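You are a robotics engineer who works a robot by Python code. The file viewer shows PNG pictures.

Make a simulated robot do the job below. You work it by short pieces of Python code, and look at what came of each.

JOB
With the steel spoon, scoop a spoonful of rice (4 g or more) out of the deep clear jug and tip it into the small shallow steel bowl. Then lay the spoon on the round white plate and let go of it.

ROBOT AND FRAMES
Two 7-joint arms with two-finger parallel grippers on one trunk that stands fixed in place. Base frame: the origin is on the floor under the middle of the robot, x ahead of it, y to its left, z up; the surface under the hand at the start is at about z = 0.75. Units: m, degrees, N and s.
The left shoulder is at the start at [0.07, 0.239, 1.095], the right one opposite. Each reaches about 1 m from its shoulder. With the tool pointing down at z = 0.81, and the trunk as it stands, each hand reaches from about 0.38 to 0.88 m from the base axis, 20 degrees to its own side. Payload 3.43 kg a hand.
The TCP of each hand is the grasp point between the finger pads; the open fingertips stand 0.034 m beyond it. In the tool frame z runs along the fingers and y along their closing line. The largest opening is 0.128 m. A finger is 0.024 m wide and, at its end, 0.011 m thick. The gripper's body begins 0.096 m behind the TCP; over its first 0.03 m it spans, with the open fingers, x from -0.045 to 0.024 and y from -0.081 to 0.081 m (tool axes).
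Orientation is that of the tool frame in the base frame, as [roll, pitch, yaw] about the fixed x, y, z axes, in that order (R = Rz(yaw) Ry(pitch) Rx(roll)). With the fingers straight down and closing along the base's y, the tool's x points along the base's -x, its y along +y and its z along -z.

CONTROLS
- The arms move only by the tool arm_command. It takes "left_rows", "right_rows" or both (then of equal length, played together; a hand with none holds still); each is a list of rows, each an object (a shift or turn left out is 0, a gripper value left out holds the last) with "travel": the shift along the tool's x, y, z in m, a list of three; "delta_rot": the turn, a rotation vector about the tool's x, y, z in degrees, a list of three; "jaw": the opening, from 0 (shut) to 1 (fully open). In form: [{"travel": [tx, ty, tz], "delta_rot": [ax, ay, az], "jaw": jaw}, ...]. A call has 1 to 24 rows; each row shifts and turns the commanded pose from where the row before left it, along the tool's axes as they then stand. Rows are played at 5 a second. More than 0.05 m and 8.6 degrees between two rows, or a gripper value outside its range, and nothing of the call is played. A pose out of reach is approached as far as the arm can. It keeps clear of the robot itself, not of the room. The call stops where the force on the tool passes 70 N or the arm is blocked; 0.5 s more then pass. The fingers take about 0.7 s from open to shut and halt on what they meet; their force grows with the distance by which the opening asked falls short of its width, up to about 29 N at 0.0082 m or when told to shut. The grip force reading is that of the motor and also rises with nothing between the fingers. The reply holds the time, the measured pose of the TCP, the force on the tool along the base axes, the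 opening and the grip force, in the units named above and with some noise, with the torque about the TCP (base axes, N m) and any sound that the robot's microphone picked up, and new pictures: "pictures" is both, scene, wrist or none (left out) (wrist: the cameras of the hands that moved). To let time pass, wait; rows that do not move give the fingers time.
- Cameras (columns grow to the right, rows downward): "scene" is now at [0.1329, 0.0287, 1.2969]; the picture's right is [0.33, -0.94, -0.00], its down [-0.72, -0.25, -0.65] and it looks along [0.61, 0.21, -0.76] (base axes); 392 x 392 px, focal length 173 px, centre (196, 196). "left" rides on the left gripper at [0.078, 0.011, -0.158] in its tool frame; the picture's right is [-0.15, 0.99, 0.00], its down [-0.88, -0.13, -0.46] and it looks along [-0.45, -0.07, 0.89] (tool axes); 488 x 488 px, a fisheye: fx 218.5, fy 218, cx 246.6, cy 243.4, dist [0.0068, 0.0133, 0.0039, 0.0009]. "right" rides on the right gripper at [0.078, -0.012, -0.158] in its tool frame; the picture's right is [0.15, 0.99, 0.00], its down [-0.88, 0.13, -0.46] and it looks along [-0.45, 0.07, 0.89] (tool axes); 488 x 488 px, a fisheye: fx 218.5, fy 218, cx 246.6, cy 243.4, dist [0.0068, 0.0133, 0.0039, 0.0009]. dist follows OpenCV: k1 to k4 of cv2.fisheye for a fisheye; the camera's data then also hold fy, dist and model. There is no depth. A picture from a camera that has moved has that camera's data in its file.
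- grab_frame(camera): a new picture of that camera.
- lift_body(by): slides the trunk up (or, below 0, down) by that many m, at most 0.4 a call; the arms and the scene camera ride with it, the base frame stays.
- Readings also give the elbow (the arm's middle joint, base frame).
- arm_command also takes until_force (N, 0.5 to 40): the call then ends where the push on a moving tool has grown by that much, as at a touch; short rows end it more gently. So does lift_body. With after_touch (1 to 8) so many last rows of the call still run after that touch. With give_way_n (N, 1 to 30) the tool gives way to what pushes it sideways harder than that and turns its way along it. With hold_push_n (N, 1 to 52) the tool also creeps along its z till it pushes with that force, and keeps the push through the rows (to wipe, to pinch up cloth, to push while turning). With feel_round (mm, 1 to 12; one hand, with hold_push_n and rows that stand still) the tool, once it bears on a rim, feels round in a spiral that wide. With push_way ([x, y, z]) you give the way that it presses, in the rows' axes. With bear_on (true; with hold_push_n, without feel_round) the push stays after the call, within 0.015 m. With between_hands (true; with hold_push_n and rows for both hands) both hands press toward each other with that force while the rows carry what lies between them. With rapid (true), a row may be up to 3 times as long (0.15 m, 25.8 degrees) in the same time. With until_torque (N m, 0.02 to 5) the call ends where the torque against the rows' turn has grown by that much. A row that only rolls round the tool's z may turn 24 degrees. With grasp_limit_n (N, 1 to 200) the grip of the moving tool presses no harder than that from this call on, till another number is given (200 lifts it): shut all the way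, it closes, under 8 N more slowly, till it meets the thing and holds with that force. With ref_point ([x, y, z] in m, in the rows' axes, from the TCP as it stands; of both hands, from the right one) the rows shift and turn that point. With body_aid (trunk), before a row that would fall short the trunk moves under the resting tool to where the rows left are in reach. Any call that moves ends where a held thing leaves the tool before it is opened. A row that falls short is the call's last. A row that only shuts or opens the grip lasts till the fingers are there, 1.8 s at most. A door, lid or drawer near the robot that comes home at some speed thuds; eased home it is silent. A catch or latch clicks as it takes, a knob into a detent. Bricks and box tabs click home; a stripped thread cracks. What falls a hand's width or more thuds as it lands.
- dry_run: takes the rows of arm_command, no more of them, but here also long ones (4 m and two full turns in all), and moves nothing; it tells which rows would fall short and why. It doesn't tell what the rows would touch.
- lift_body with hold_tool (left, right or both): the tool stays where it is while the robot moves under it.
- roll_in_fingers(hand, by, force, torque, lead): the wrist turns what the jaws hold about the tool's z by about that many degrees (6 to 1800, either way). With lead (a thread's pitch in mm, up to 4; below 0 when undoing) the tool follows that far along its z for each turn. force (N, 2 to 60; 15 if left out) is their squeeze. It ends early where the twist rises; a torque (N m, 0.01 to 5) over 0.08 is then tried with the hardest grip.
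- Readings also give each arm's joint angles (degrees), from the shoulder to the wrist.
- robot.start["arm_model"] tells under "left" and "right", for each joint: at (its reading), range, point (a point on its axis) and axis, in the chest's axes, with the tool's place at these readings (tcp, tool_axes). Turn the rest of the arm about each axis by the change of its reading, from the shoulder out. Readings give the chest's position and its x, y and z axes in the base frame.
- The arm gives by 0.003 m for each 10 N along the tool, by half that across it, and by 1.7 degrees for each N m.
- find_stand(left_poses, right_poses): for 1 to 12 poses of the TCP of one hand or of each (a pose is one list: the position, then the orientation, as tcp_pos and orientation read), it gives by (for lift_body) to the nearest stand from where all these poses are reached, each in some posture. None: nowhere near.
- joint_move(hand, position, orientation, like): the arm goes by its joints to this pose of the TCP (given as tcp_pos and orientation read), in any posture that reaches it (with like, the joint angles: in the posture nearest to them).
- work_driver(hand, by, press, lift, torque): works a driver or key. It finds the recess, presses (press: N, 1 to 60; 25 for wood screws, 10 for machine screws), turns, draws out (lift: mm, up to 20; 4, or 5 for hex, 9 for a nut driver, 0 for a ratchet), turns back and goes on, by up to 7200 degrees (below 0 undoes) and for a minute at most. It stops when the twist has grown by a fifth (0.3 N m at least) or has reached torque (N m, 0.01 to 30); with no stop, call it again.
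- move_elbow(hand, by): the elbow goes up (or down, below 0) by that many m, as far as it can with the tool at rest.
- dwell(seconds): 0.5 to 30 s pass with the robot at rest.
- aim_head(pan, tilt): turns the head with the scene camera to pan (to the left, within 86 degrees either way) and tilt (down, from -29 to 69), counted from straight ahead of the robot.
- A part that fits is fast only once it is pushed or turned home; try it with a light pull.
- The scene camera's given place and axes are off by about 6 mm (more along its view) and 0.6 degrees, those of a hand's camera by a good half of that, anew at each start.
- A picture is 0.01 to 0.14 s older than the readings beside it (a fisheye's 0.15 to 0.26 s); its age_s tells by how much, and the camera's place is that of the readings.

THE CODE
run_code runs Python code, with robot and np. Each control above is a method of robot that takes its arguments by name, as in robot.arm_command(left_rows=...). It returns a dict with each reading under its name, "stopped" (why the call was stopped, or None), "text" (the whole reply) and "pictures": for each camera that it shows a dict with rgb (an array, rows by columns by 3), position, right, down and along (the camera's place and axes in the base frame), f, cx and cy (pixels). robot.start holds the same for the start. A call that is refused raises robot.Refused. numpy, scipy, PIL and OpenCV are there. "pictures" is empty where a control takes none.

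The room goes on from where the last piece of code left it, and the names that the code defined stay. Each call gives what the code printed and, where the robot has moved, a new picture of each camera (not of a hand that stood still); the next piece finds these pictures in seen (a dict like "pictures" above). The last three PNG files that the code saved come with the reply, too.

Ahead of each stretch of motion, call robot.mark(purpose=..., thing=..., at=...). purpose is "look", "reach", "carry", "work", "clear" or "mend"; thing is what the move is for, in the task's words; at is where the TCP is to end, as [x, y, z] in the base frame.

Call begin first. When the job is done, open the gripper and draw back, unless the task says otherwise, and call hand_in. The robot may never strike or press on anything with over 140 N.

Request:
begin()

```text
The code runs in /workdir/runs/start0.
time_s: 0.0
left_tcp_pos: [0.5838, 0.4259, 1.0986]
left_orientation: [-180.0, -0.1, 180.0]
left_ft_force: [0.8, -0.1, -0.1]
left_ft_torque: [-0.02, 0.02, -0.01]
left_gripper_width: 0.1279
left_grasp_force: 0.0
left_joint angles: [109.3, 56.3, -80.4, 89.4, 101.3, -115.3, 36.6]
left_elbow: [0.3192, 0.5772, 1.1871]
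right_tcp_pos: [0.7359, -0.0926, 1.134]
right_orientation: [-179.9, -0.1, 180.0]
right_ft_force: [0.1, 0.1, -0.3]
right_ft_torque: [0.01, 0.01, -0.02]
right_gripper_width: 0.128
right_grasp_force: 0.1
right_joint angles: [109.3, 8.2, -79.5, 45.7, -85.0, 112.5, -139.8]
right_elbow: [0.4714, -0.2687, 1.2419]
trunk travel left (down, up): [-0.575, 0.365]
chest position: [0.0046, 0.0011, 1.0946]
chest axes: [[1.0, -0.0002, -0.0046], [0.0002, 1.0, -0.0015], [0.0046, 0.0015, 1.0]]
head pan, tilt: [19.2, 49.3]
at 0 s; pictures: scene, right, left
```

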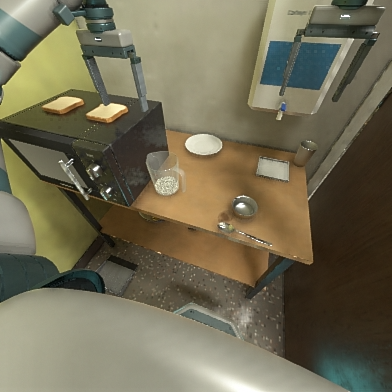

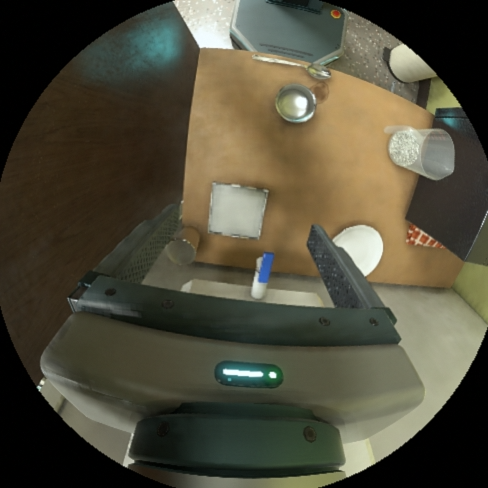

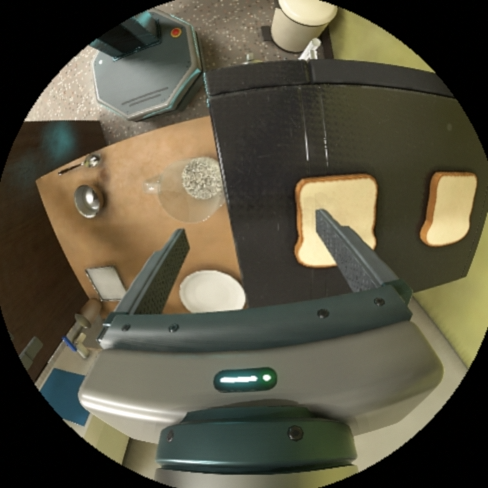

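```python
import numpy as np, cv2
from PIL import Image
S=robot.start
print(S.keys())
for k,p in S['pictures'].items():
    print(k,{a:(b if a!='rgb' else b.shape) for a,b in p.items()})
print(S['arm_model'])
def up(p,name,box=None,s=3):
    im=Image.fromarray(p['rgb'] if isinstance(p,dict) else p)
    if box: im=im.crop(box)
    im=im.resize((im.width*s,im.height*s),Image.BICUBIC); im.save(name)
up(S['pictures']['scene'],'a.png',(120,110,330,280),5)
up(S['pictures']['right'],'b.png',(180,30,480,300),4)
up(S['pictures']['left'],'c.png',(20,100,280,330),4)
```

```text
dict_keys(['stopped', 'text', 'time_s', 'left_tcp_pos', 'left_orientation', 'left_ft_force', 'left_ft_torque', 'left_gripper_width', 'left_grasp_force', 'left_joint angles', 'left_elbow', 'right_tcp_pos', 'right_orientation', 'right_ft_force', 'right_ft_torque', 'right_gripper_width', 'right_grasp_force', 'right_joint angles', 'right_elbow', 'trunk travel left (down, up)', 'chest position', 'chest axes', 'head pan, tilt', 'pictures', 'arm_model'])
scene {'position': array([0.1329, 0.0287, 1.2969]), 'right': array([ 3.288e-01, -9.444e-01, -1.000e-04]), 'down': array([-0.7185, -0.2501, -0.6491]), 'along': array([ 0.6129,  0.2135, -0.7607]), 'f': 173.1, 'cx': 196.0, 'cy': 196.0, 'age_s': 0.043, 'rgb': (392, 392, 3)}
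right {'position': array([ 0.6587, -0.1029,  1.2936]), 'right': array([-1.460e-01,  9.893e-01, -3.000e-04]), 'down': array([0.8813, 0.1303, 0.4544]), 'along': array([ 0.4496,  0.0662, -0.8908]), 'f': 218.5, 'cx': 246.6, 'cy': 243.4, 'fy': 218.0, 'dist': array([0.0068, 0.0133, 0.0039, 0.0009]), 'model': 'fisheye', 'age_s': 0.197, 'rgb': (488, 488, 3)}
left {'position': array([0.5077, 0.4362, 1.2584]), 'right': array([ 0.1461,  0.9892, -0.001 ]), 'down': array([ 0.8811, -0.1296,  0.4546]), 'along': array([ 0.4497, -0.0673, -0.8906]), 'f': 218.5, 'cx': 246.6, 'cy': 243.4, 'fy': 218.0, 'dist': array([0.0068, 0.0133, 0.0039, 0.0009]), 'model': 'fisheye', 'age_s': 0.17, 'rgb': (488, 488, 3)}
{'left': {'at': [109.28, 56.31, -80.43, 89.42, 101.27, -115.31, 36.56], 'range': [[-66.0, 170.0], [-23.0, 147.0], [-147.0, 147.0], [2.0, 144.0], [-164.0, 164.0], [-115.0, 115.0], [-172.0, 172.0]], 'point': [[0.065, 0.1617, 0.0009], [0.065, 0.2378, 0.001], [0.1322, 0.3447, 0.025], [0.3123, 0.5763, 0.0951], [0.407, 0.5456, 0.1476], [0.5725, 0.4222, 0.2465], [0.5729, 0.4223, 0.1915]], 'axis': [[0.0, -1.0, -0.0015], [-0.3345, -0.0014, 0.9424], [-0.5227, -0.8318, -0.1868], [0.4602, -0.0909, -0.8831], [-0.7229, 0.539, -0.4322], [-0.5953, -0.8035, -0.0062], [-0.0079, -0.0019, 1.0]], 'slides': [False, False, False, False, False, False, False], 'tcp': [0.5743, 0.4227, 0.0105], 'tool_axes': [[-1.0, -0.0003, -0.0079], [-0.0003, 1.0, 0.0019], [0.0079, 0.0019, -1.0]]}, 'right': {'at': [109.35, 8.22, -79.53, 45.7, -85.01, 112.48, -139.75], 'range': [[-66.0, 170.0], [-23.0, 147.0], [-147.0, 147.0], [2.0, 144.0], [-164.0, 164.0], [-115.0, 115.0], [-172.0, 172.0]], 'point': [[0.065, -0.1649, 0.0004], [0.065, -0.241, 0.0003], [0.1848, -0.2595, 0.043], [0.4667, -0.2708, 0.1497], [0.5625, -0.2321, 0.1943], [0.7233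, -0.0956, 0.2834], [0.7237, -0.0955, 0.2284]], 'axis': [[0.0, -1.0, -0.0015], [0.3356, 0.0014, -0.942], [0.9323, -0.1435, 0.3319], [-0.3545, -0.1812, 0.9174], [0.7023, 0.5962, 0.3891], [-0.6459, 0.7634, -0.0039], [0.0081, 0.0017, -1.0]], 'slides': [False, False, False, False, False, False, False], 'tcp': [0.7252, -0.0952, 0.0474], 'tool_axes': [[-1.0, 0.0003, -0.0081], [0.0003, 1.0, 0.0017], [0.0081, 0.0017, -1.0]]}}
at 0 s; pictures: a.png, b.png, c.png
```

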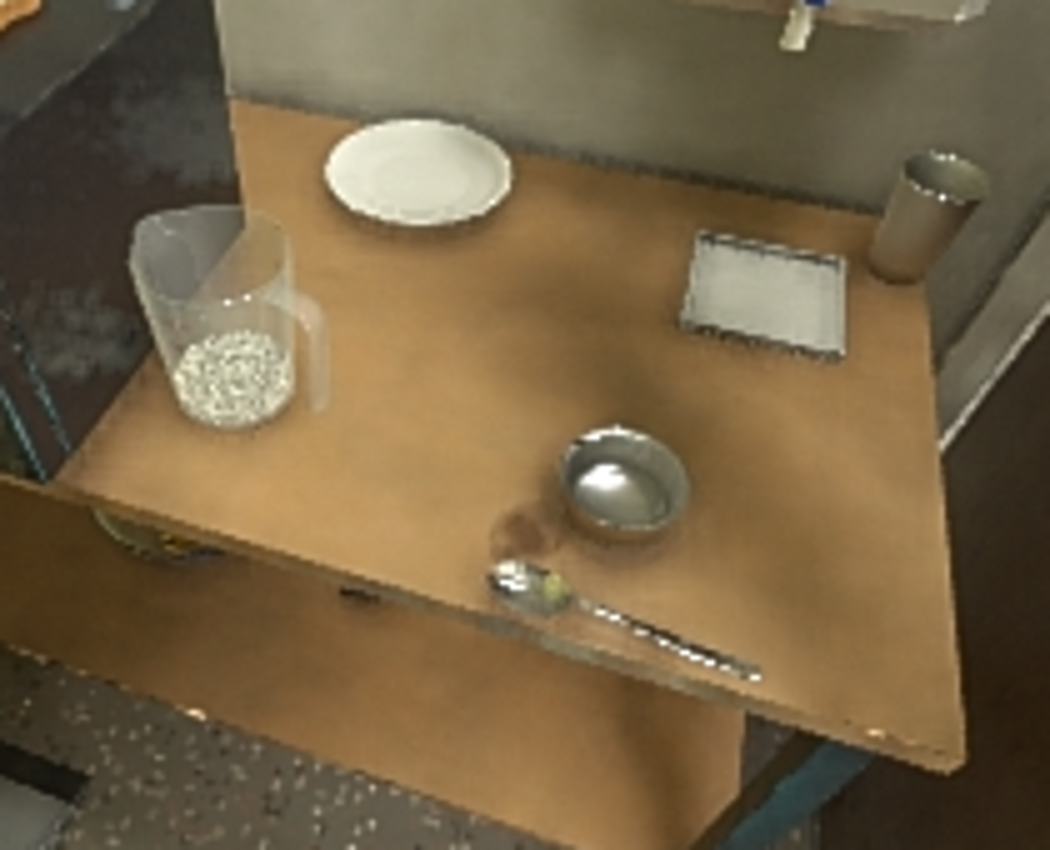

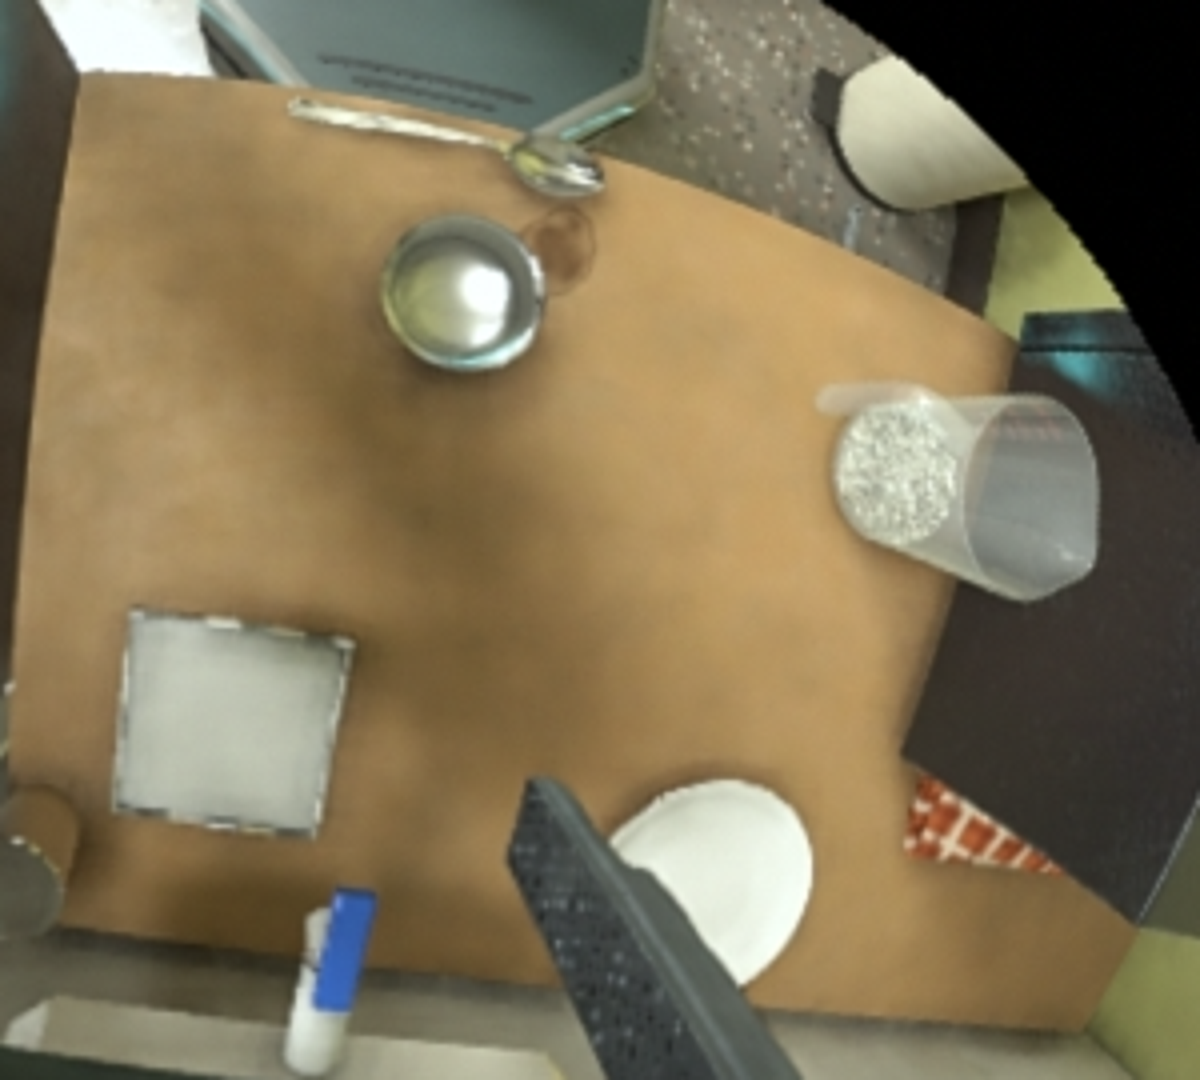

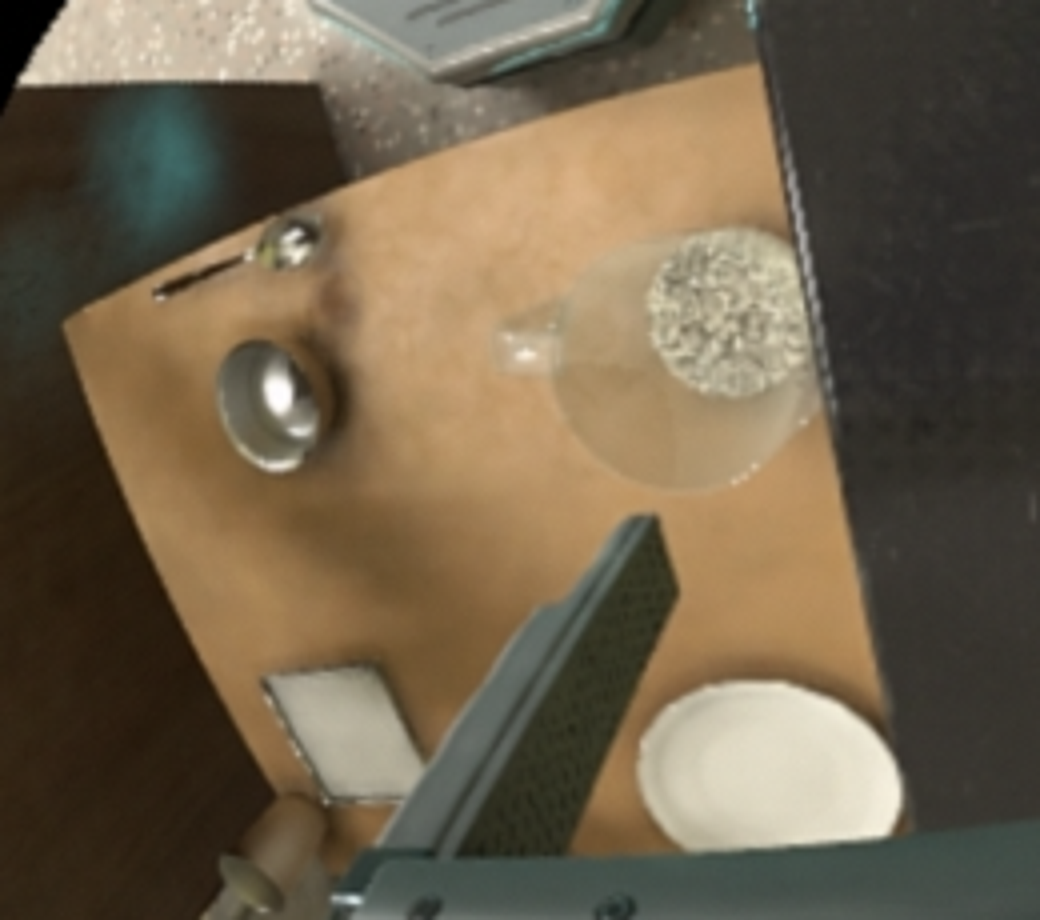

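```python
from scipy.spatial.transform import Rotation as Rot
from scipy.optimize import least_squares
def ray(p,u,v):
    if p.get('model')=='fisheye':
        x=(u-p['cx'])/p['f']; y=(v-p['cy'])/p['fy']; td=np.hypot(x,y); k=p['dist']; t=td
        for _ in range(20):
            t=td/(1+k[0]*t**2+k[1]*t**4+k[2]*t**6+k[3]*t**8)
        s=np.sin(t)/max(td,1e-9); d=np.array([x*s,y*s,np.cos(t)])
    else:
        d=np.array([(u-p['cx'])/p['f'],(v-p['cy'])/p['f'],1.]); d/=np.linalg.norm(d)
    w=d[0]*np.array(p['right'])+d[1]*np.array(p['down'])+d[2]*np.array(p['along'])
    return np.array(p['position']),w/np.linalg.norm(w)
def proj(p,X):
    X=np.atleast_2d(X)-np.array(p['position'])
    x=X@np.array(p['right']);y=X@np.array(p['down']);z=X@np.array(p['along'])
    if p.get('model')=='fisheye':
        r=np.hypot(x,y);t=np.arctan2(r,z);k=p['dist'];td=t*(1+k[0]*t**2+k[1]*t**4+k[2]*t**6+k[3]*t**8)
        return np.c_[p['cx']+p['f']*td*x/np.maximum(r,1e-9),p['cy']+p['fy']*td*y/np.maximum(r,1e-9)]
    return np.c_[p['cx']+p['f']*x/z,p['cy']+p['f']*y/z]
def onz(p,u,v,z):
    o,d=ray(p,u,v); return o+d*(z-o[2])/d[2]
def tri(*obs):
    A=np.zeros((3,3));b=np.zeros(3);R=[]
    for p,u,v in obs:
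        o,d=ray(p,u,v);M=np.eye(3)-np.outer(d,d);A+=M;b+=M@o;R.append((o,M))
    X=np.linalg.solve(A,b)
    return X.round(4),[round(float(np.linalg.norm(M@(X-o))),4) for o,M in R]
P=S['pictures'];sc,rc,lc=P['scene'],P['right'],P['left']
A=lambda u,v:(sc,120+u/5-.5,110+v/5-.5)
B=lambda u,v:(rc,180+u/4-.5,30+v/4-.5)
C=lambda u,v:(lc,20+u/4-.5,100+v/4-.5)
print('table corner',tri(A(964,768),B(80,72),C(64,322)))
print('tray c1',tri(A(682,324),B(354,643),C(373,665)))
print('tray c2',tri(A(843,358),B(133,609),C(262,678)))
print('spoon end',tri(A(760,677),B(291,108),C(155,297)))
print('spoon tip',tri(A(489,574),B(604,181),C(318,230)))
print('bowl rim c',tri(A(624,479),B(462,293),C(270,405)))
print('plate c',tri(A(418,172),B(712,888),C(770,775)))
print('rice c',tri(A(233,376),B(896,473),C(732,311)))
print('jug rim c',tri(A(215,256),B(1030,497),C(682,365)))
```

```text
table corner (array([ 0.435 , -0.251 ,  0.7442]), [0.0028, 0.0043, 0.005])
tray c1 (array([ 0.7767, -0.0326,  0.7578]), [0.0044, 0.0032, 0.0036])
tray c2 (array([ 0.7774, -0.1712,  0.7557]), [0.0063, 0.0056, 0.0061])
spoon end (array([ 0.451 , -0.1224,  0.7515]), [0.0042, 0.0048, 0.0055])
spoon tip (array([0.4577, 0.065 , 0.7692]), [0.0024, 0.0025, 0.0027])
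bowl rim c (array([ 0.5566, -0.0092,  0.7849]), [0.0047, 0.0047, 0.0053])
plate c (array([0.9051, 0.2676, 0.7712]), [0.0106, 0.0042, 0.0077])
rice c (array([0.5743, 0.3204, 0.7654]), [0.0042, 0.0038, 0.0038])
jug rim c (array([0.5758, 0.3208, 0.8927]), [0.0062, 0.0045, 0.0054])
at 0 s; pictures: none, as the robot has not moved
```

```python
def avg(cam,n=8):
    L=[]
    for i in range(n):
        r=robot.grab_frame(camera=cam); p=r['pictures'][cam]; L.append(p['rgb'].astype(float))
    q=dict(p); q['rgb']=np.clip(np.mean(L,0),0,255).astype(np.uint8); return q
sc0=avg('scene');rc0=avg('right');lc0=avg('left')
def up(p,name,box=None,s=3):
    im=Image.fromarray(p['rgb'] if isinstance(p,dict) else p)
    if box: im=im.crop(box)
    im=im.resize((im.width*s,im.height*s),Image.LANCZOS); im.save(name)
up(sc0,'a.png',(130,135,210,215),12)
up(rc0,'b.png',(375,110,470,195),11)
up(lc0,'c.png',(135,145,240,235),10)
r=robot.grab_frame(camera='scene');print(r['text']); print({k:v for k,v in r.items() if k not in('pictures','text')})
```

```text
taken
{'stopped': None, 'taken': ''}
at 0 s; pictures: a.png, b.png, c.png
```

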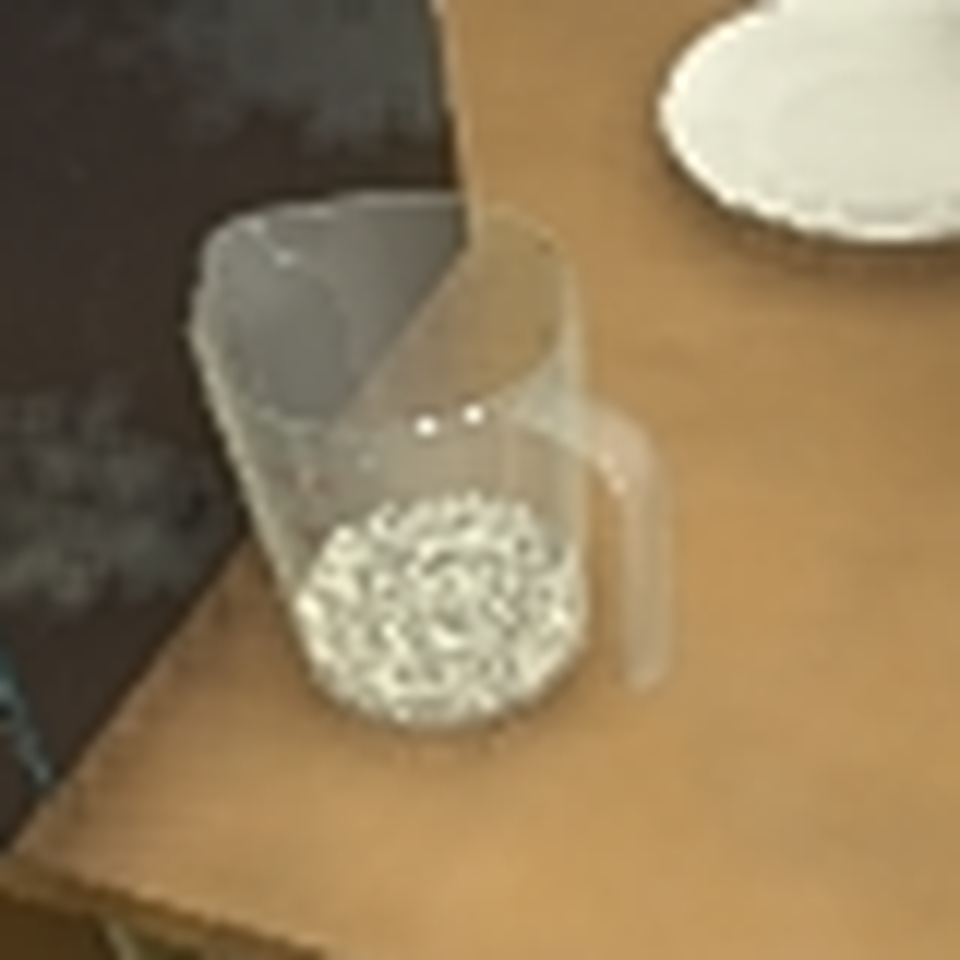

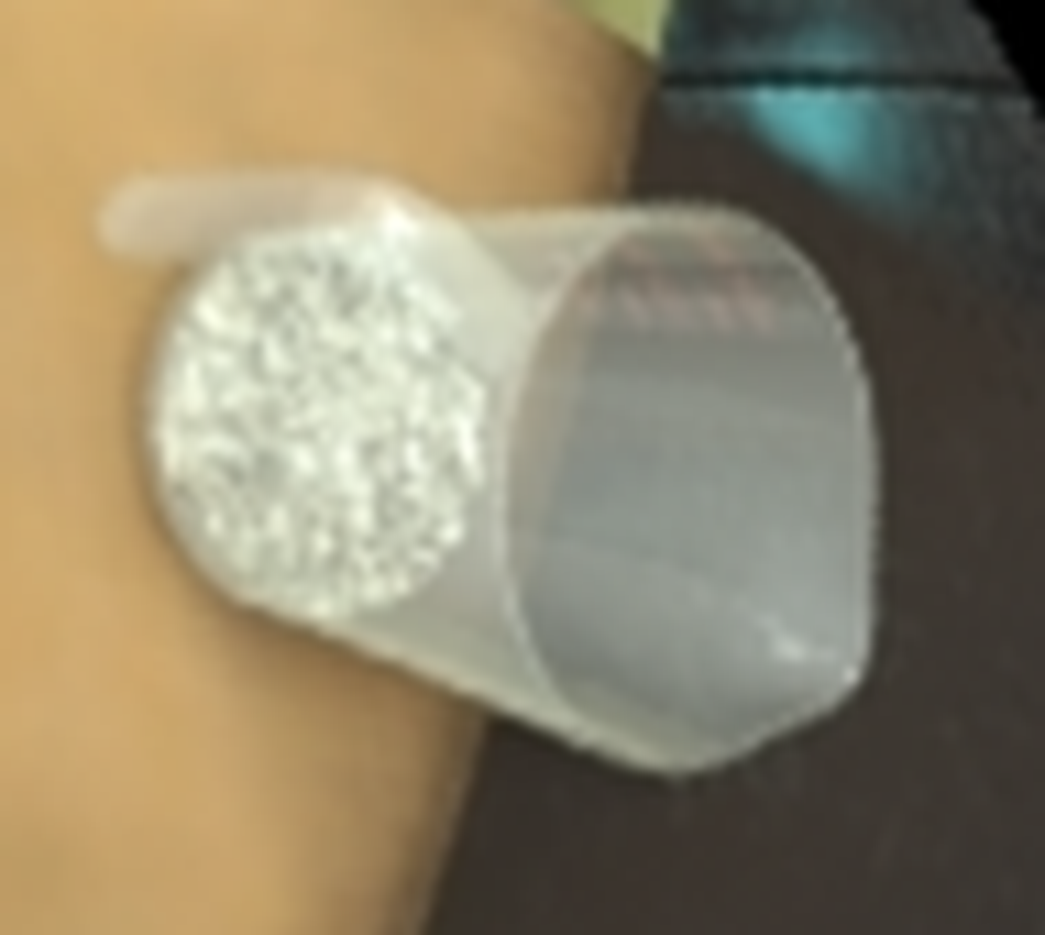

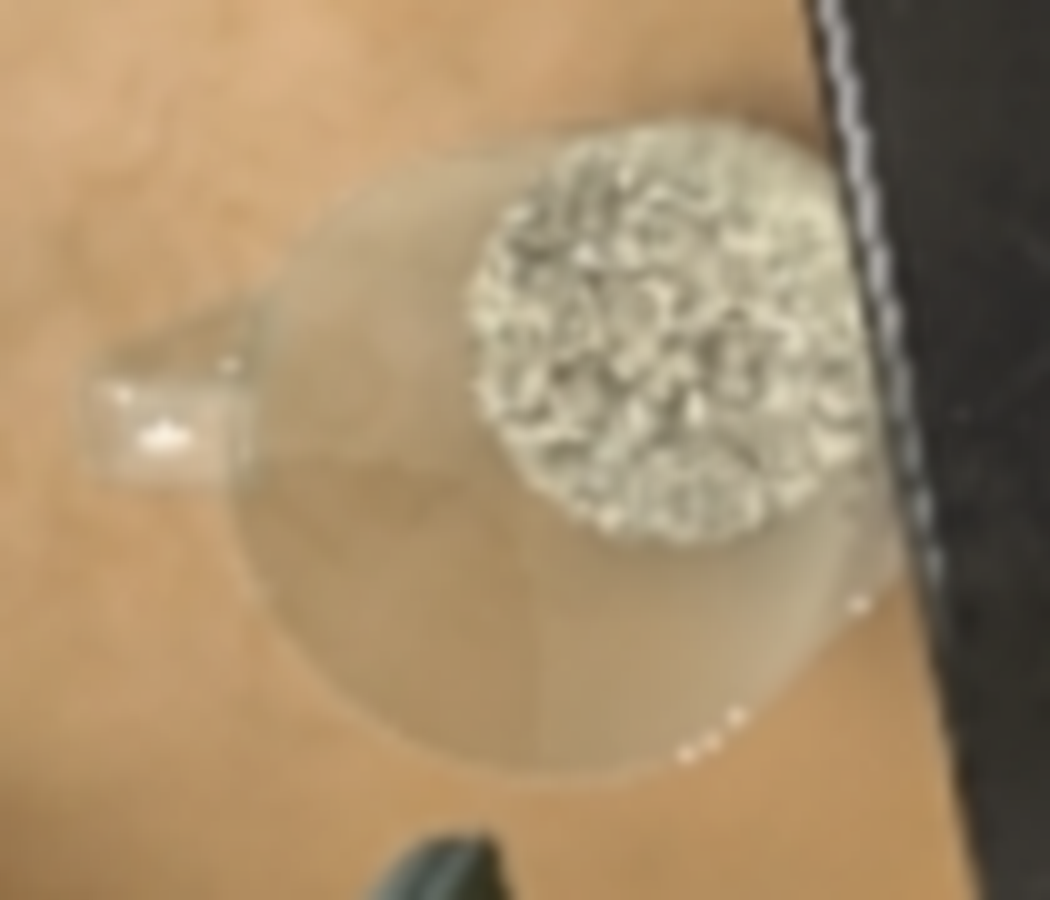

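```python
A=lambda u,v:(sc0,130+u/12-.5,135+v/12-.5)
B=lambda u,v:(rc0,375+u/11-.5,110+v/11-.5)
C=lambda u,v:(lc0,135+u/10-.5,145+v/10-.5)
def fitcirc(obs,x0):
    th=np.linspace(0,2*np.pi,720)
    def res(x):
        X=np.c_[x[0]+x[3]*np.cos(th),x[1]+x[3]*np.sin(th),np.full_like(th,x[2])]
        out=[]
        for p,u,v in obs:
            q=proj(p,X); d=np.hypot(q[:,0]-u,q[:,1]-v); out.append(d.min())
        return out
    s=least_squares(res,x0,diff_step=1e-3); return s.x.round(4),np.round(s.fun,1)
rim=[A(195,330),A(230,395),A(300,425),A(425,427),A(475,413),A(540,365),A(572,300),A(555,240),A(500,203),A(420,192),
     B(503,470),B(520,370),B(570,280),B(650,222),B(740,215),B(820,280),B(865,380),B(520,620),B(570,715),B(670,772),
     C(235,480),C(260,600),C(350,710),C(450,762),C(560,782),C(685,755),C(738,715),C(250,340),C(320,220),C(420,160)]
print('rim',fitcirc(rim,[.575,.32,.893,.06]))
rice=[A(298,600),A(340,530),A(400,502),A(470,495),A(540,515),A(582,590),
      B(485,430),B(465,340),B(400,245),B(460,545),B(400,595),B(330,615),
      C(468,310),C(490,420),C(550,495),C(620,535),C(700,545),C(780,515),C(850,455),C(500,215),C(570,150)]
print('rice',fitcirc(rice,[.575,.32,.765,.048]))
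base=[A(330,695),A(380,722),A(440,727),A(510,708),A(565,665),B(148,420),B(160,510),B(200,570),B(165,320),B(200,265),C(700,115),C(780,130)]
print('base',fitcirc(base,[.575,.32,.75,.048]))
print('handle tip',tri(A(648,682),B(115,220)))
print('handle bend',tri(A(630,450),B(385,210),C(130,430)))
print('spout',tri(A(245,222),B(855,680)))
```

```text
rim (array([0.5755, 0.3223, 0.8961, 0.0584]), array([1.6, 1.2, 0.8, 0. , 0.4, 0.4, 1. , 1.6, 1.4, 0.7, 0.4, 1. , 1.1,
       1.3, 2. , 1.5, 1.1, 0.3, 0.9, 0.8, 1.6, 0.3, 0. , 0.1, 0.3, 0.5,
       0.3, 1.6, 0.8, 0.9]))
rice (array([0.5744, 0.3225, 0.7719, 0.0487]), array([1.1, 0.1, 0.3, 0.8, 1.5, 1.7, 0.2, 0.2, 1.6, 0.1, 1.3, 1.4, 0.6,
       0.7, 0.4, 0.2, 0.6, 0.3, 0.6, 0.5, 0.3]))
base (array([0.5736, 0.3168, 0.7657, 0.0534]), array([0.6, 0.2, 0.1, 0.1, 0.2, 0.1, 0.2, 0.5, 0.4, 0.3, 0.8, 1. ]))
handle tip (array([0.5489, 0.2264, 0.7893]), [0.0007, 0.0007])
handle bend (array([0.5523, 0.2335, 0.8798]), [0.0067, 0.0085, 0.0081])
spout (array([0.5942, 0.375 , 0.9057]), [0.0018, 0.0018])
at 0 s; pictures: none, as the robot has not moved
```

```python
up(sc0,'a.png',(205,185,285,255),12)
up(rc0,'b.png',(240,40,345,130),10)
up(sc0,'c.png',(0,0,392,300),3)
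```

```text
at 0 s; pictures: a.png, b.png, c.png
```

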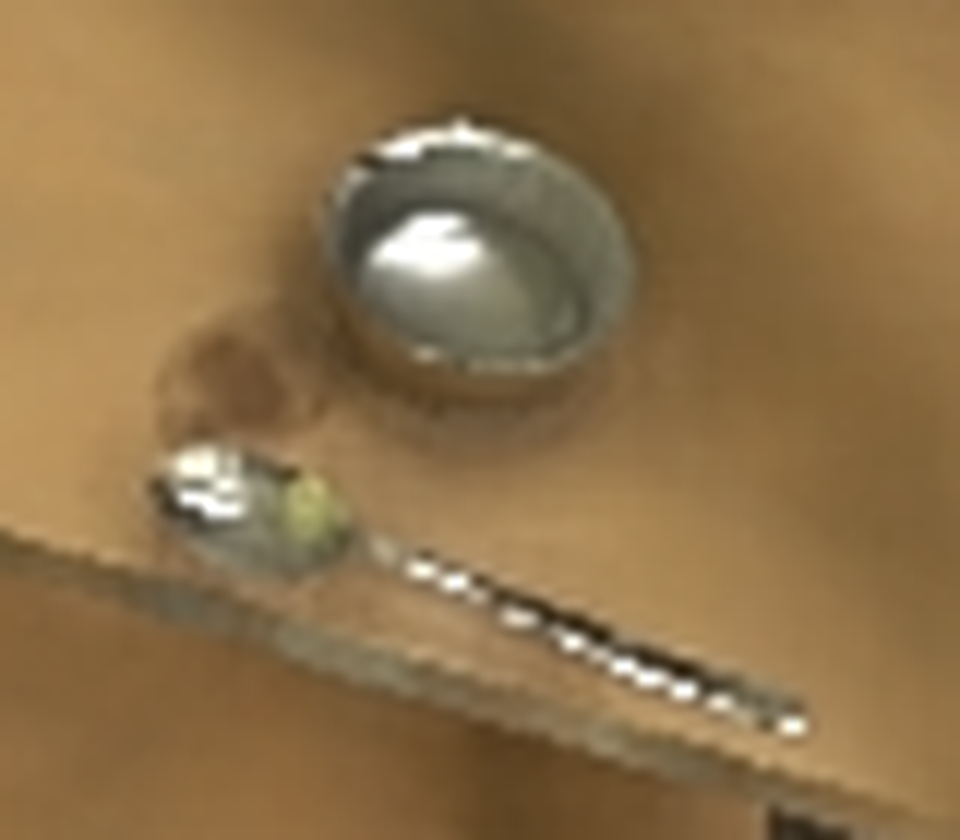

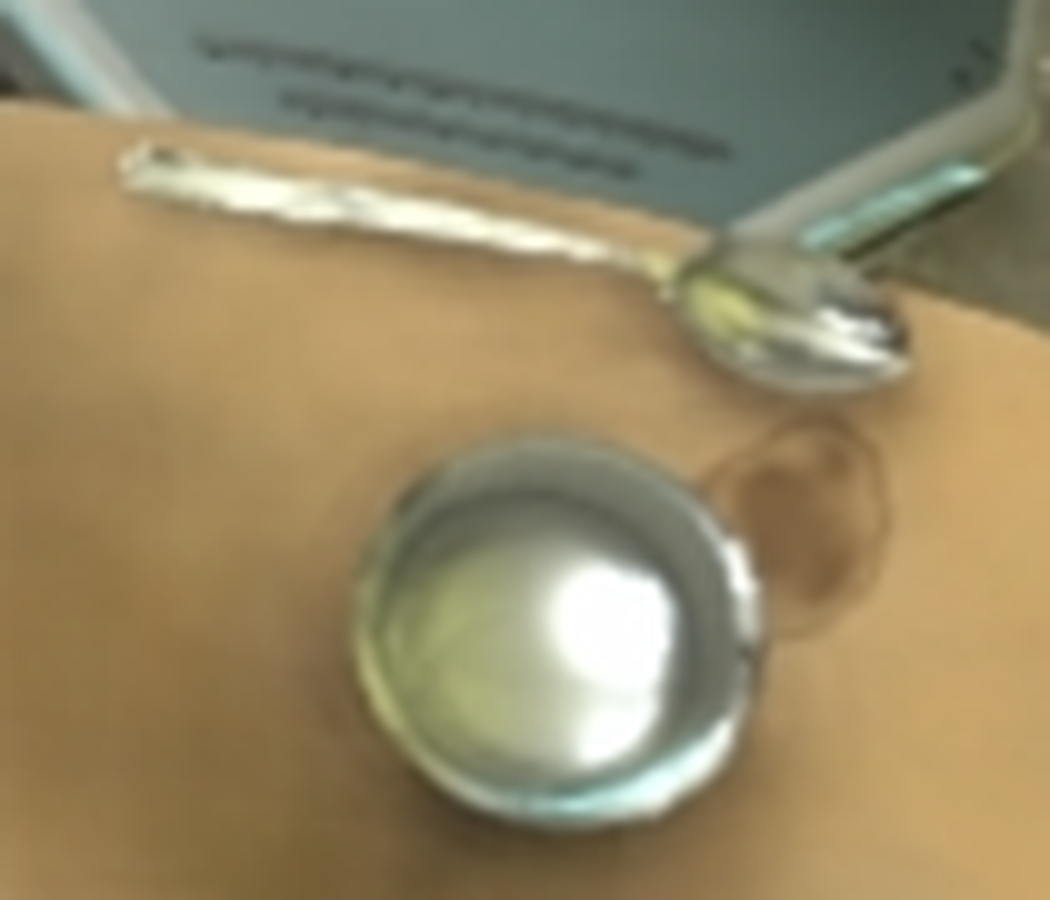

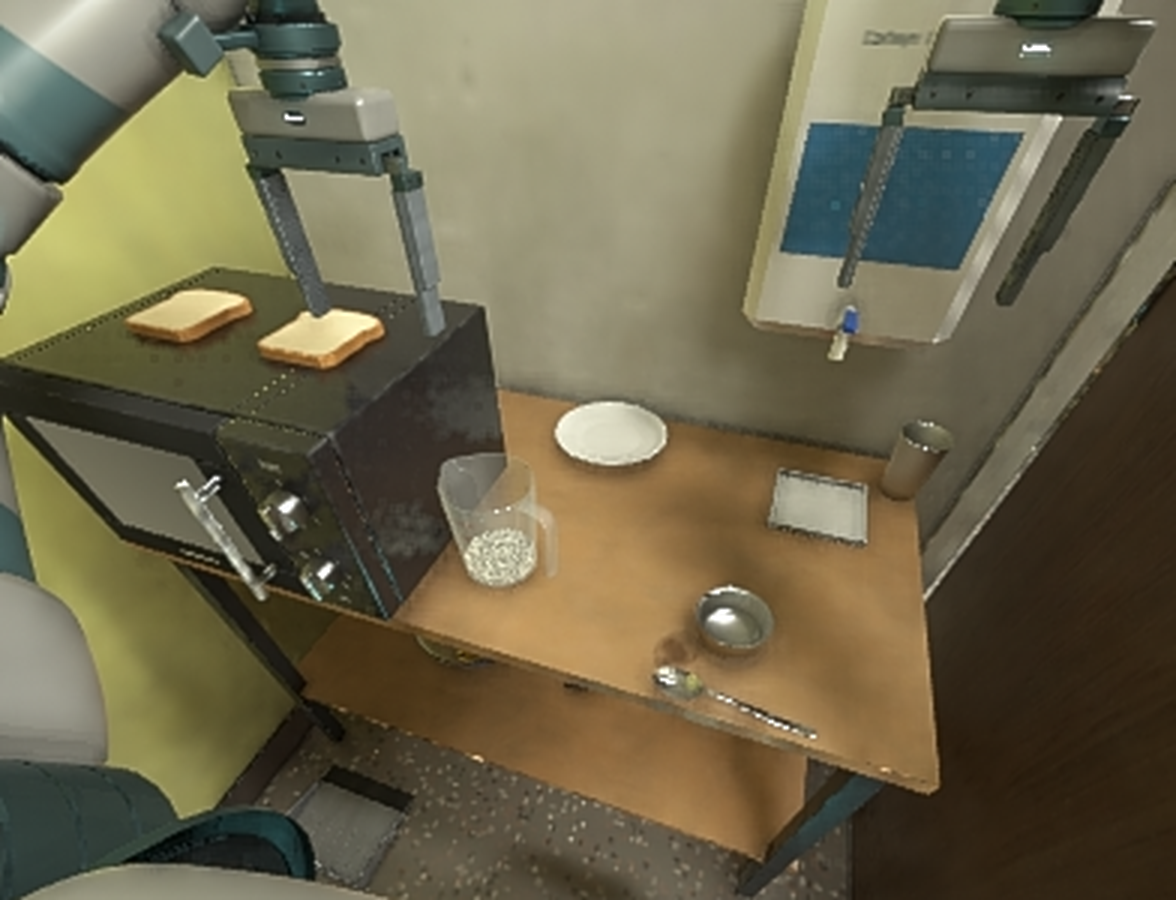

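```python
A=lambda u,v:(sc0,u/3-.5,v/3-.5)
print('mw front-right top',tri(A(328,438),(lc0,208,96)), 'bottom front',onz(*A(392,620),.75).round(3))
print('mw back-right top',tri(A(484,306),(rc0,464,260)))
print('mw back-right bottom',onz(rc0,405.5,218,.755).round(3), 'front',onz(rc0,435,116,.755).round(3))
print('table back', onz(*A(500,390),.75).round(3), onz(*A(880,458),.75).round(3))
print('table front', onz(*A(400,622),.75).round(3), onz(*A(938,785),.75).round(3))
print('tap',tri(A(837,352),(rc0,258,292)), tri(A(850,312),(rc0,268,254)))
print('disp corner',tri(A(748,320),(rc0,322,295)), tri(A(945,342),(rc0,186,283)))
A=lambda u,v:(sc0,205+u/12-.5,185+v/12-.5)
B=lambda u,v:(rc0,240+u/10-.5,40+v/10-.5)
C=lambda u,v:(lc0,20+u/4-.5,100+v/4-.5)
print('bowl rim',fitcirc([A(322,215),A(370,150),A(460,123),A(560,160),A(635,260),A(600,345),A(520,375),A(420,358),A(345,295),B(355,630),B(400,495),B(540,432),B(680,480),B(763,630),B(720,760),B(570,830),B(430,770),C(217,390),C(255,340),C(322,420),C(285,472)],[.556,-.009,.785,.045]))
print('spoon end',tri(A(808,718),B(122,168)),'neck',tri(A(365,540),B(660,275)),'tip',tri(A(148,485),B(912,355)))
for z in (.755,.76,.77): print(z,[onz(*B(*q),z).round(4) for q in [(122,168),(250,192),(400,220),(550,245),(660,275),(912,355),(795,240),(770,388)]])
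A=lambda u,v:(sc0,120+u/5-.5,110+v/5-.5)
B=lambda u,v:(rc0,180+u/4-.5,30+v/4-.5)
print('plate',fitcirc([A(325,172),A(360,130),A(420,118),A(490,138),A(512,175),A(480,212),A(420,226),A(355,208),B(620,828),B(730,780),B(790,805),B(813,865),B(790,935),B(745,985),C(640,770),C(680,700),C(760,680),C(860,715),C(903,790)],[.9,.267,.77,.08]))
print(robot.dwell.__doc__)
```

```text
mw front-right top (array([0.4531, 0.4024, 1.0176]), [0.0015, 0.0015]) bottom front [0.438 0.411 0.75 ]
mw back-right top (array([0.7667, 0.3946, 1.0222]), [0.0003, 0.0003])
mw back-right bottom [0.769 0.417 0.755] front [0.435 0.421 0.755]
table back [1.023 0.534 0.75 ] [ 1.03  -0.202  0.75 ]
table front [0.439 0.399 0.75 ] [ 0.439 -0.251  0.75 ]
tap (array([ 0.9174, -0.0505,  0.9698]), [0.0089, 0.0089]) (array([ 0.79  , -0.0499,  1.0601]), [0.0074, 0.0074])
disp corner (array([0.8888, 0.0681, 1.0029]), [0.0014, 0.0014]) (array([ 0.8934, -0.1728,  1.0061]), [0.0007, 0.0007])
bowl rim (array([ 0.5546, -0.0088,  0.7906,  0.0468]), array([0.5, 0.1, 1.2, 1. , 1.1, 0.2, 0.3, 0.6, 1. , 0.1, 0.8, 1.2, 0.7,
       0.2, 1.3, 1.2, 1.3, 2.3, 0.7, 3. , 1.1]))
spoon end (array([ 0.4493, -0.1234,  0.7616]), [0.0013, 0.0013]) neck (array([0.4554, 0.0014, 0.7753]), [0.0005, 0.0005]) tip (array([0.4558, 0.0648, 0.7704]), [0.0009, 0.0009])
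0.755 [array([ 0.447 , -0.1224,  0.755 ]), array([ 0.4483, -0.0922,  0.755 ]), array([ 0.4485, -0.0567,  0.755 ]), array([ 0.4467, -0.021 ,  0.755 ]), array([0.4476, 0.0061, 0.755 ]), array([0.45  , 0.0707, 0.755 ]), array([0.4285, 0.0372, 0.755 ]), array([0.4697, 0.0369, 0.755 ])]
0.76 [array([ 0.449 , -0.1222,  0.76  ]), array([ 0.4502, -0.0923,  0.76  ]), array([ 0.4505, -0.0572,  0.76  ]), array([ 0.4487, -0.0218,  0.76  ]), array([0.4496, 0.0051, 0.76  ]), array([0.4519, 0.0691, 0.76  ]), array([0.4307, 0.0359, 0.76  ]), array([0.4714, 0.0356, 0.76  ])]
0.77 [array([ 0.4529, -0.1218,  0.77  ]), array([ 0.4542, -0.0925,  0.77  ]), array([ 0.4544, -0.058 ,  0.77  ]), array([ 0.4526, -0.0233,  0.77  ]), array([0.4535, 0.003 , 0.77  ]), array([0.4558, 0.0658, 0.77  ]), array([0.4349, 0.0333, 0.77  ]), array([0.4749, 0.033 , 0.77  ])]
plate (array([0.9203, 0.2672, 0.7677, 0.102 ]), array([1.1, 0.2, 0.9, 1.1, 0.7, 0.5, 0.6, 1.6, 0.9, 1. , 0.9, 0.2, 0.8,
       0.6, 1.6, 0.7, 0.1, 0.5, 0.2]))
None
at 0 s; pictures: none, as the robot has not moved
```

```python
up(sc0,'a.png',(230,150,392,392),4)
up(rc0,'b.png',(60,0,260,120),5)
for q in [(283,345),(284,300),(284,275)]: print('door foot scene',onz(sc0,*q,0).round(3))
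for q in [(175,2),(187,25),(198,46)]: print('door foot right',onz(rc0,*q,0).round(3))
for q in [(25,121),(60,120),(99,121),(106,140)]: print('door foot left',onz(lc0,*q,0).round(3))
AM=S['arm_model']
chest0=np.array(S['chest position']);CA=np.array(S['chest axes']).T
def fk(hand,q,dz=0,full=False):
    m=AM[hand];R=np.eye(3);t=np.zeros(3);pts=[]
    for i in range(7):
        a=np.array(m['axis'][i]);a=a/np.linalg.norm(a);p=np.array(m['point'][i])
        pts.append(R@p+t)
        Ri=Rot.from_rotvec(a*np.radians(q[i]-m['at'][i])).as_matrix()
        t=t+R@(p-Ri@p);R=R@Ri
    pos=R@np.array(m['tcp'])+t;Rt=R@np.array(m['tool_axes']).T
    W=lambda v:chest0+[0,0,dz]+CA@v
    if full: return W(pos),CA@Rt,np.array([W(p) for p in pts])
    return W(pos),CA@Rt
for h in('left','right'):
    p,R,pts=fk(h,S[h+'_joint angles'],full=True);print(p.round(4),Rot.from_matrix(R).as_euler('xyz',degrees=True).round(1));print(pts.round(3))
```

```text
door foot scene [ 0.29 -0.44  0.  ]
door foot scene [ 0.526 -0.441  0.   ]
door foot scene [ 0.688 -0.438  0.   ]
door foot right [-0.201 -0.654  0.   ]
door foot right [-0.031 -0.55   0.   ]
door foot right [ 0.112 -0.461  0.   ]
door foot left [-0.135 -1.169  0.   ]
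door foot left [ 0.019 -0.782  0.   ]
door foot left [ 0.156 -0.447  0.   ]
door foot left [ 0.293 -0.424  0.   ]
[0.5791 0.4235 1.1022] [-180.     0.2 -180. ]
[[0.07  0.163 1.095]
 [0.07  0.239 1.095]
 [0.137 0.346 1.119]
 [0.317 0.577 1.188]
 [0.412 0.547 1.24 ]
 [0.578 0.424 1.338]
 [0.578 0.424 1.283]]
[ 0.7299 -0.0939  1.1383] [ 1.800e+02  1.000e-01 -1.799e+02]
[[ 0.07  -0.164  1.095]
 [ 0.07  -0.24   1.095]
 [ 0.19  -0.258  1.137]
 [ 0.472 -0.269  1.242]
 [ 0.568 -0.231  1.286]
 [ 0.729 -0.094  1.374]
 [ 0.729 -0.094  1.319]]
at 0 s; pictures: a.png, b.png
```

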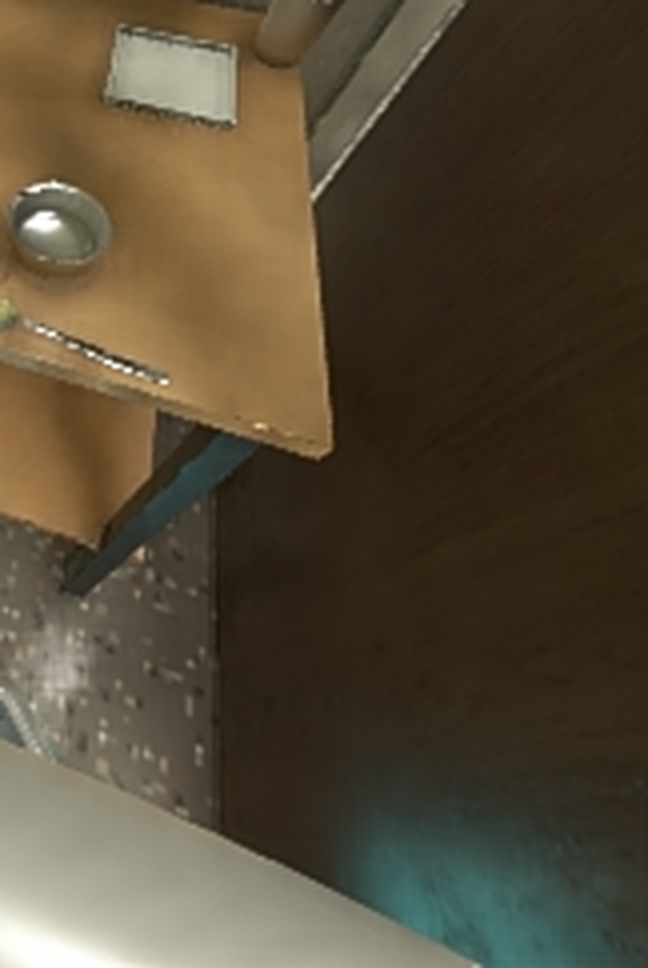

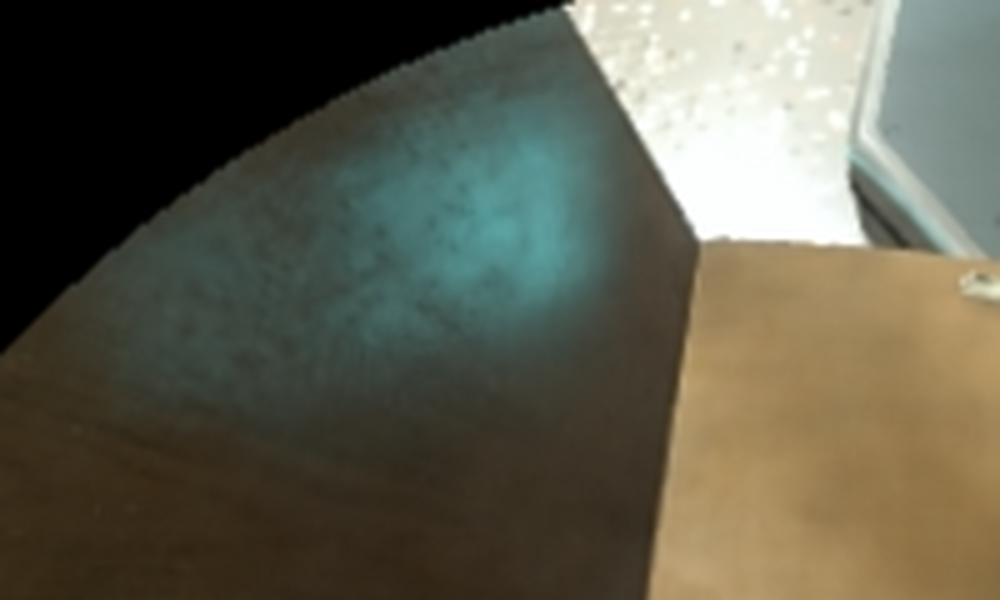

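```python
def Rz(a): return Rot.from_euler('z',a,degrees=True).as_matrix()
def Ry(a): return Rot.from_euler('y',a,degrees=True).as_matrix()
def Rx(a): return Rot.from_euler('x',a,degrees=True).as_matrix()
def eul(R): return Rot.from_matrix(R).as_euler('xyz',degrees=True)
def Rof(e): return Rot.from_euler('xyz',e,degrees=True).as_matrix()
def toolR(az,dip,camfront=True):
    # tool z at azimuth az, dipping by dip below level; camera (tool x) on the upper/front side or the lower/back side
    z=np.array([np.cos(np.radians(dip)),0,-np.sin(np.radians(dip))]);x=np.array([np.sin(np.radians(dip)),0,np.cos(np.radians(dip))])
    if not camfront:x=-x
    return Rz(az)@np.c_[x,np.cross(z,x),z]
def rows_from(p0,R0,poses,jaws=None):
    rows=[];p,R=np.array(p0),R0
    for i,(q,Q) in enumerate(poses):
        r={'travel':(R.T@(np.array(q)-p)).tolist(),'delta_rot':Rot.from_matrix(R.T@Q).as_rotvec(degrees=True).tolist()}
        if jaws is not None and jaws[i] is not None:r['jaw']=float(jaws[i])
        rows.append(r);p,R=np.array(q),Q
    return rows
pL=np.array(S['left_tcp_pos']);RL=Rof(S['left_orientation'])
pR=np.array(S['right_tcp_pos']);RR=Rof(S['right_orientation'])
r=robot.dry_run(left_rows=rows_from(pL,RL,[([.48,.2,1.1],toolR(135,90)),([.45,-.1,.9],toolR(88,75)),([.45,-.1,.79],toolR(88,75))]));print(r)
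r=robot.dry_run(right_rows=rows_from(pR,RR,[([.53,.15,.92],toolR(75,45)),([.55,.23,.85],toolR(75,45))]));print(r)
r=robot.dry_run(right_rows=rows_from(pR,RR,[([.53,.15,.92],toolR(75,45,False)),([.55,.23,.85],toolR(75,45,False))]));print(r)
def ik(hand,p,R,q0,dz=0,elb=None,w=1e-3):
    rg=np.array(AM[hand]['range']);q0=np.clip(q0,rg[:,0]+.01,rg[:,1]-.01)
    def res(q):
        a,B,pts=fk(hand,q,dz,True)
        o=[(a-p)*10,Rot.from_matrix(B@R.T).as_rotvec()*2,w*np.radians(q-q0)]
        if elb is not None:o.append(0.02*(pts[3]-elb))
        return np.concatenate(o)
    s=least_squares(res,q0,bounds=(rg[:,0],rg[:,1]));a,B,pts=fk(hand,s.x,dz,True)
    return s.x,np.linalg.norm(a-p),np.degrees(np.linalg.norm(Rot.from_matrix(B@R.T).as_rotvec())),pts
from scipy.spatial.transform import Slerp
def track(hand,q,keys,dz=0,n=8,verbose=True):
    p,R=fk(hand,q,dz);q=np.array(q,float)
    for name,k,K in keys:
        sl=Slerp([0,1],Rot.from_matrix([R,K]));em=0
        for t in np.linspace(0,1,n+1)[1:]:
            q,e,ea,pts=ik(hand,p+(np.array(k)-p)*t,sl(t).as_matrix(),q,dz);em=max(em,e)
        if verbose:print(f'{name:10s}',q.round(0),'err',round(em,4),round(ea,1),'elbow',pts[3].round(2),'wrist',pts[5].round(2))
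        p,R=np.array(k),K
    return q
qL=S['left_joint angles'];qR=S['right_joint angles']
track('left',qL,[('via',[.48,.2,1.1],toolR(135,90)),('pre',[.45,-.1,.9],toolR(88,75)),('spoon',[.45,-.1,.79],toolR(88,75)),('up',[.43,.05,1.0],toolR(45,75)),('mouth',[.45,.25,1.0],toolR(0,100)),('in',[.6,.23,.93],toolR(0,100)),('lev',[.58,.23,.92],toolR(0,75)),('out',[.43,.23,.93],toolR(0,75)),('bowl',[.44,-.07,.85],toolR(30,75)),('plate',[.85,.24,.81],toolR(20,75))]);
track('right',qR,[('pre',[.53,.15,.92],toolR(75,45)),('grasp',[.55,.23,.85],toolR(75,45)),('tilt',[.67,.14,.88],Ry(-60)@toolR(90,45))]);
```

```text
{'stopped': None, 'text': 'every row is in reach', 'every row is in reach': '', 'pictures': {}}
{'stopped': None, 'text': 'every row is in reach', 'every row is in reach': '', 'pictures': {}}
{'stopped': None, 'text': 'every row is in reach', 'every row is in reach': '', 'pictures': {}}
via        [ 109.   42.  -75.  114.  116. -109.   33.] err 0.0 0.0 elbow [0.39 0.5  1.21] wrist [0.48 0.2  1.34]
pre        [  95.   -4.  -90.   99.   98. -104.   12.] err 0.0 0.0 elbow [0.49 0.17 1.13] wrist [ 0.45 -0.16  1.13]
spoon      [ 86.  -5. -98.  98.  88. -98.  11.] err 0.0 0.0 elbow [0.49 0.17 1.06] wrist [ 0.45 -0.16  1.02]
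up         [ 104.   17.  -80.  126.  102. -107.  -26.] err 0.0 0.0 elbow [0.48 0.33 1.2 ] wrist [0.39 0.01 1.23]
mouth      [  91.   49.  -67.  121.  113. -112. -102.] err 0.0 0.0 elbow [0.37 0.54 1.11] wrist [0.49 0.25 1.23]
in         [  86.   38.  -73.   94.   96. -110. -123.] err 0.0 0.0 elbow [0.43 0.48 1.08] wrist [0.64 0.23 1.16]
lev        [  83.   47.  -71.  119.   78.  -99. -111.] err 0.0 0.0 elbow [0.38 0.53 1.07] wrist [0.52 0.23 1.15]
out        [  71.   47.  -52.  144.   87. -115.  -91.] err 0.0021 0.7 elbow [0.37 0.54 1.01] wrist [0.37 0.23 1.16]
bowl       [  77.    1.  -81.  116.   73. -115.  -40.] err 0.0007 0.0 elbow [0.49 0.21 1.01] wrist [ 0.39 -0.1   1.08]
plate      [  82.   19.  -80.   48.   68.  -80. -131.] err 0.0 0.0 elbow [0.48 0.35 1.04] wrist [0.79 0.22 1.04]
pre        [  76.   17.  -75.  114. -113.   63.   21.] err 0.0 0.0 elbow [ 0.48 -0.34  1.  ] wrist [ 0.49 -0.01  1.09]
grasp      [  71.    7.  -79.  101. -120.   58.   18.] err 0.0 0.0 elbow [ 0.48 -0.26  0.96] wrist [0.51 0.07 1.02]
tilt       [  72.   20.  -87.  105. -163.   41.   -6.] err 0.0 0.0 elbow [ 0.46 -0.36  0.97] wrist [ 0.53 -0.03  0.96]
at 0 s; pictures: scene
```

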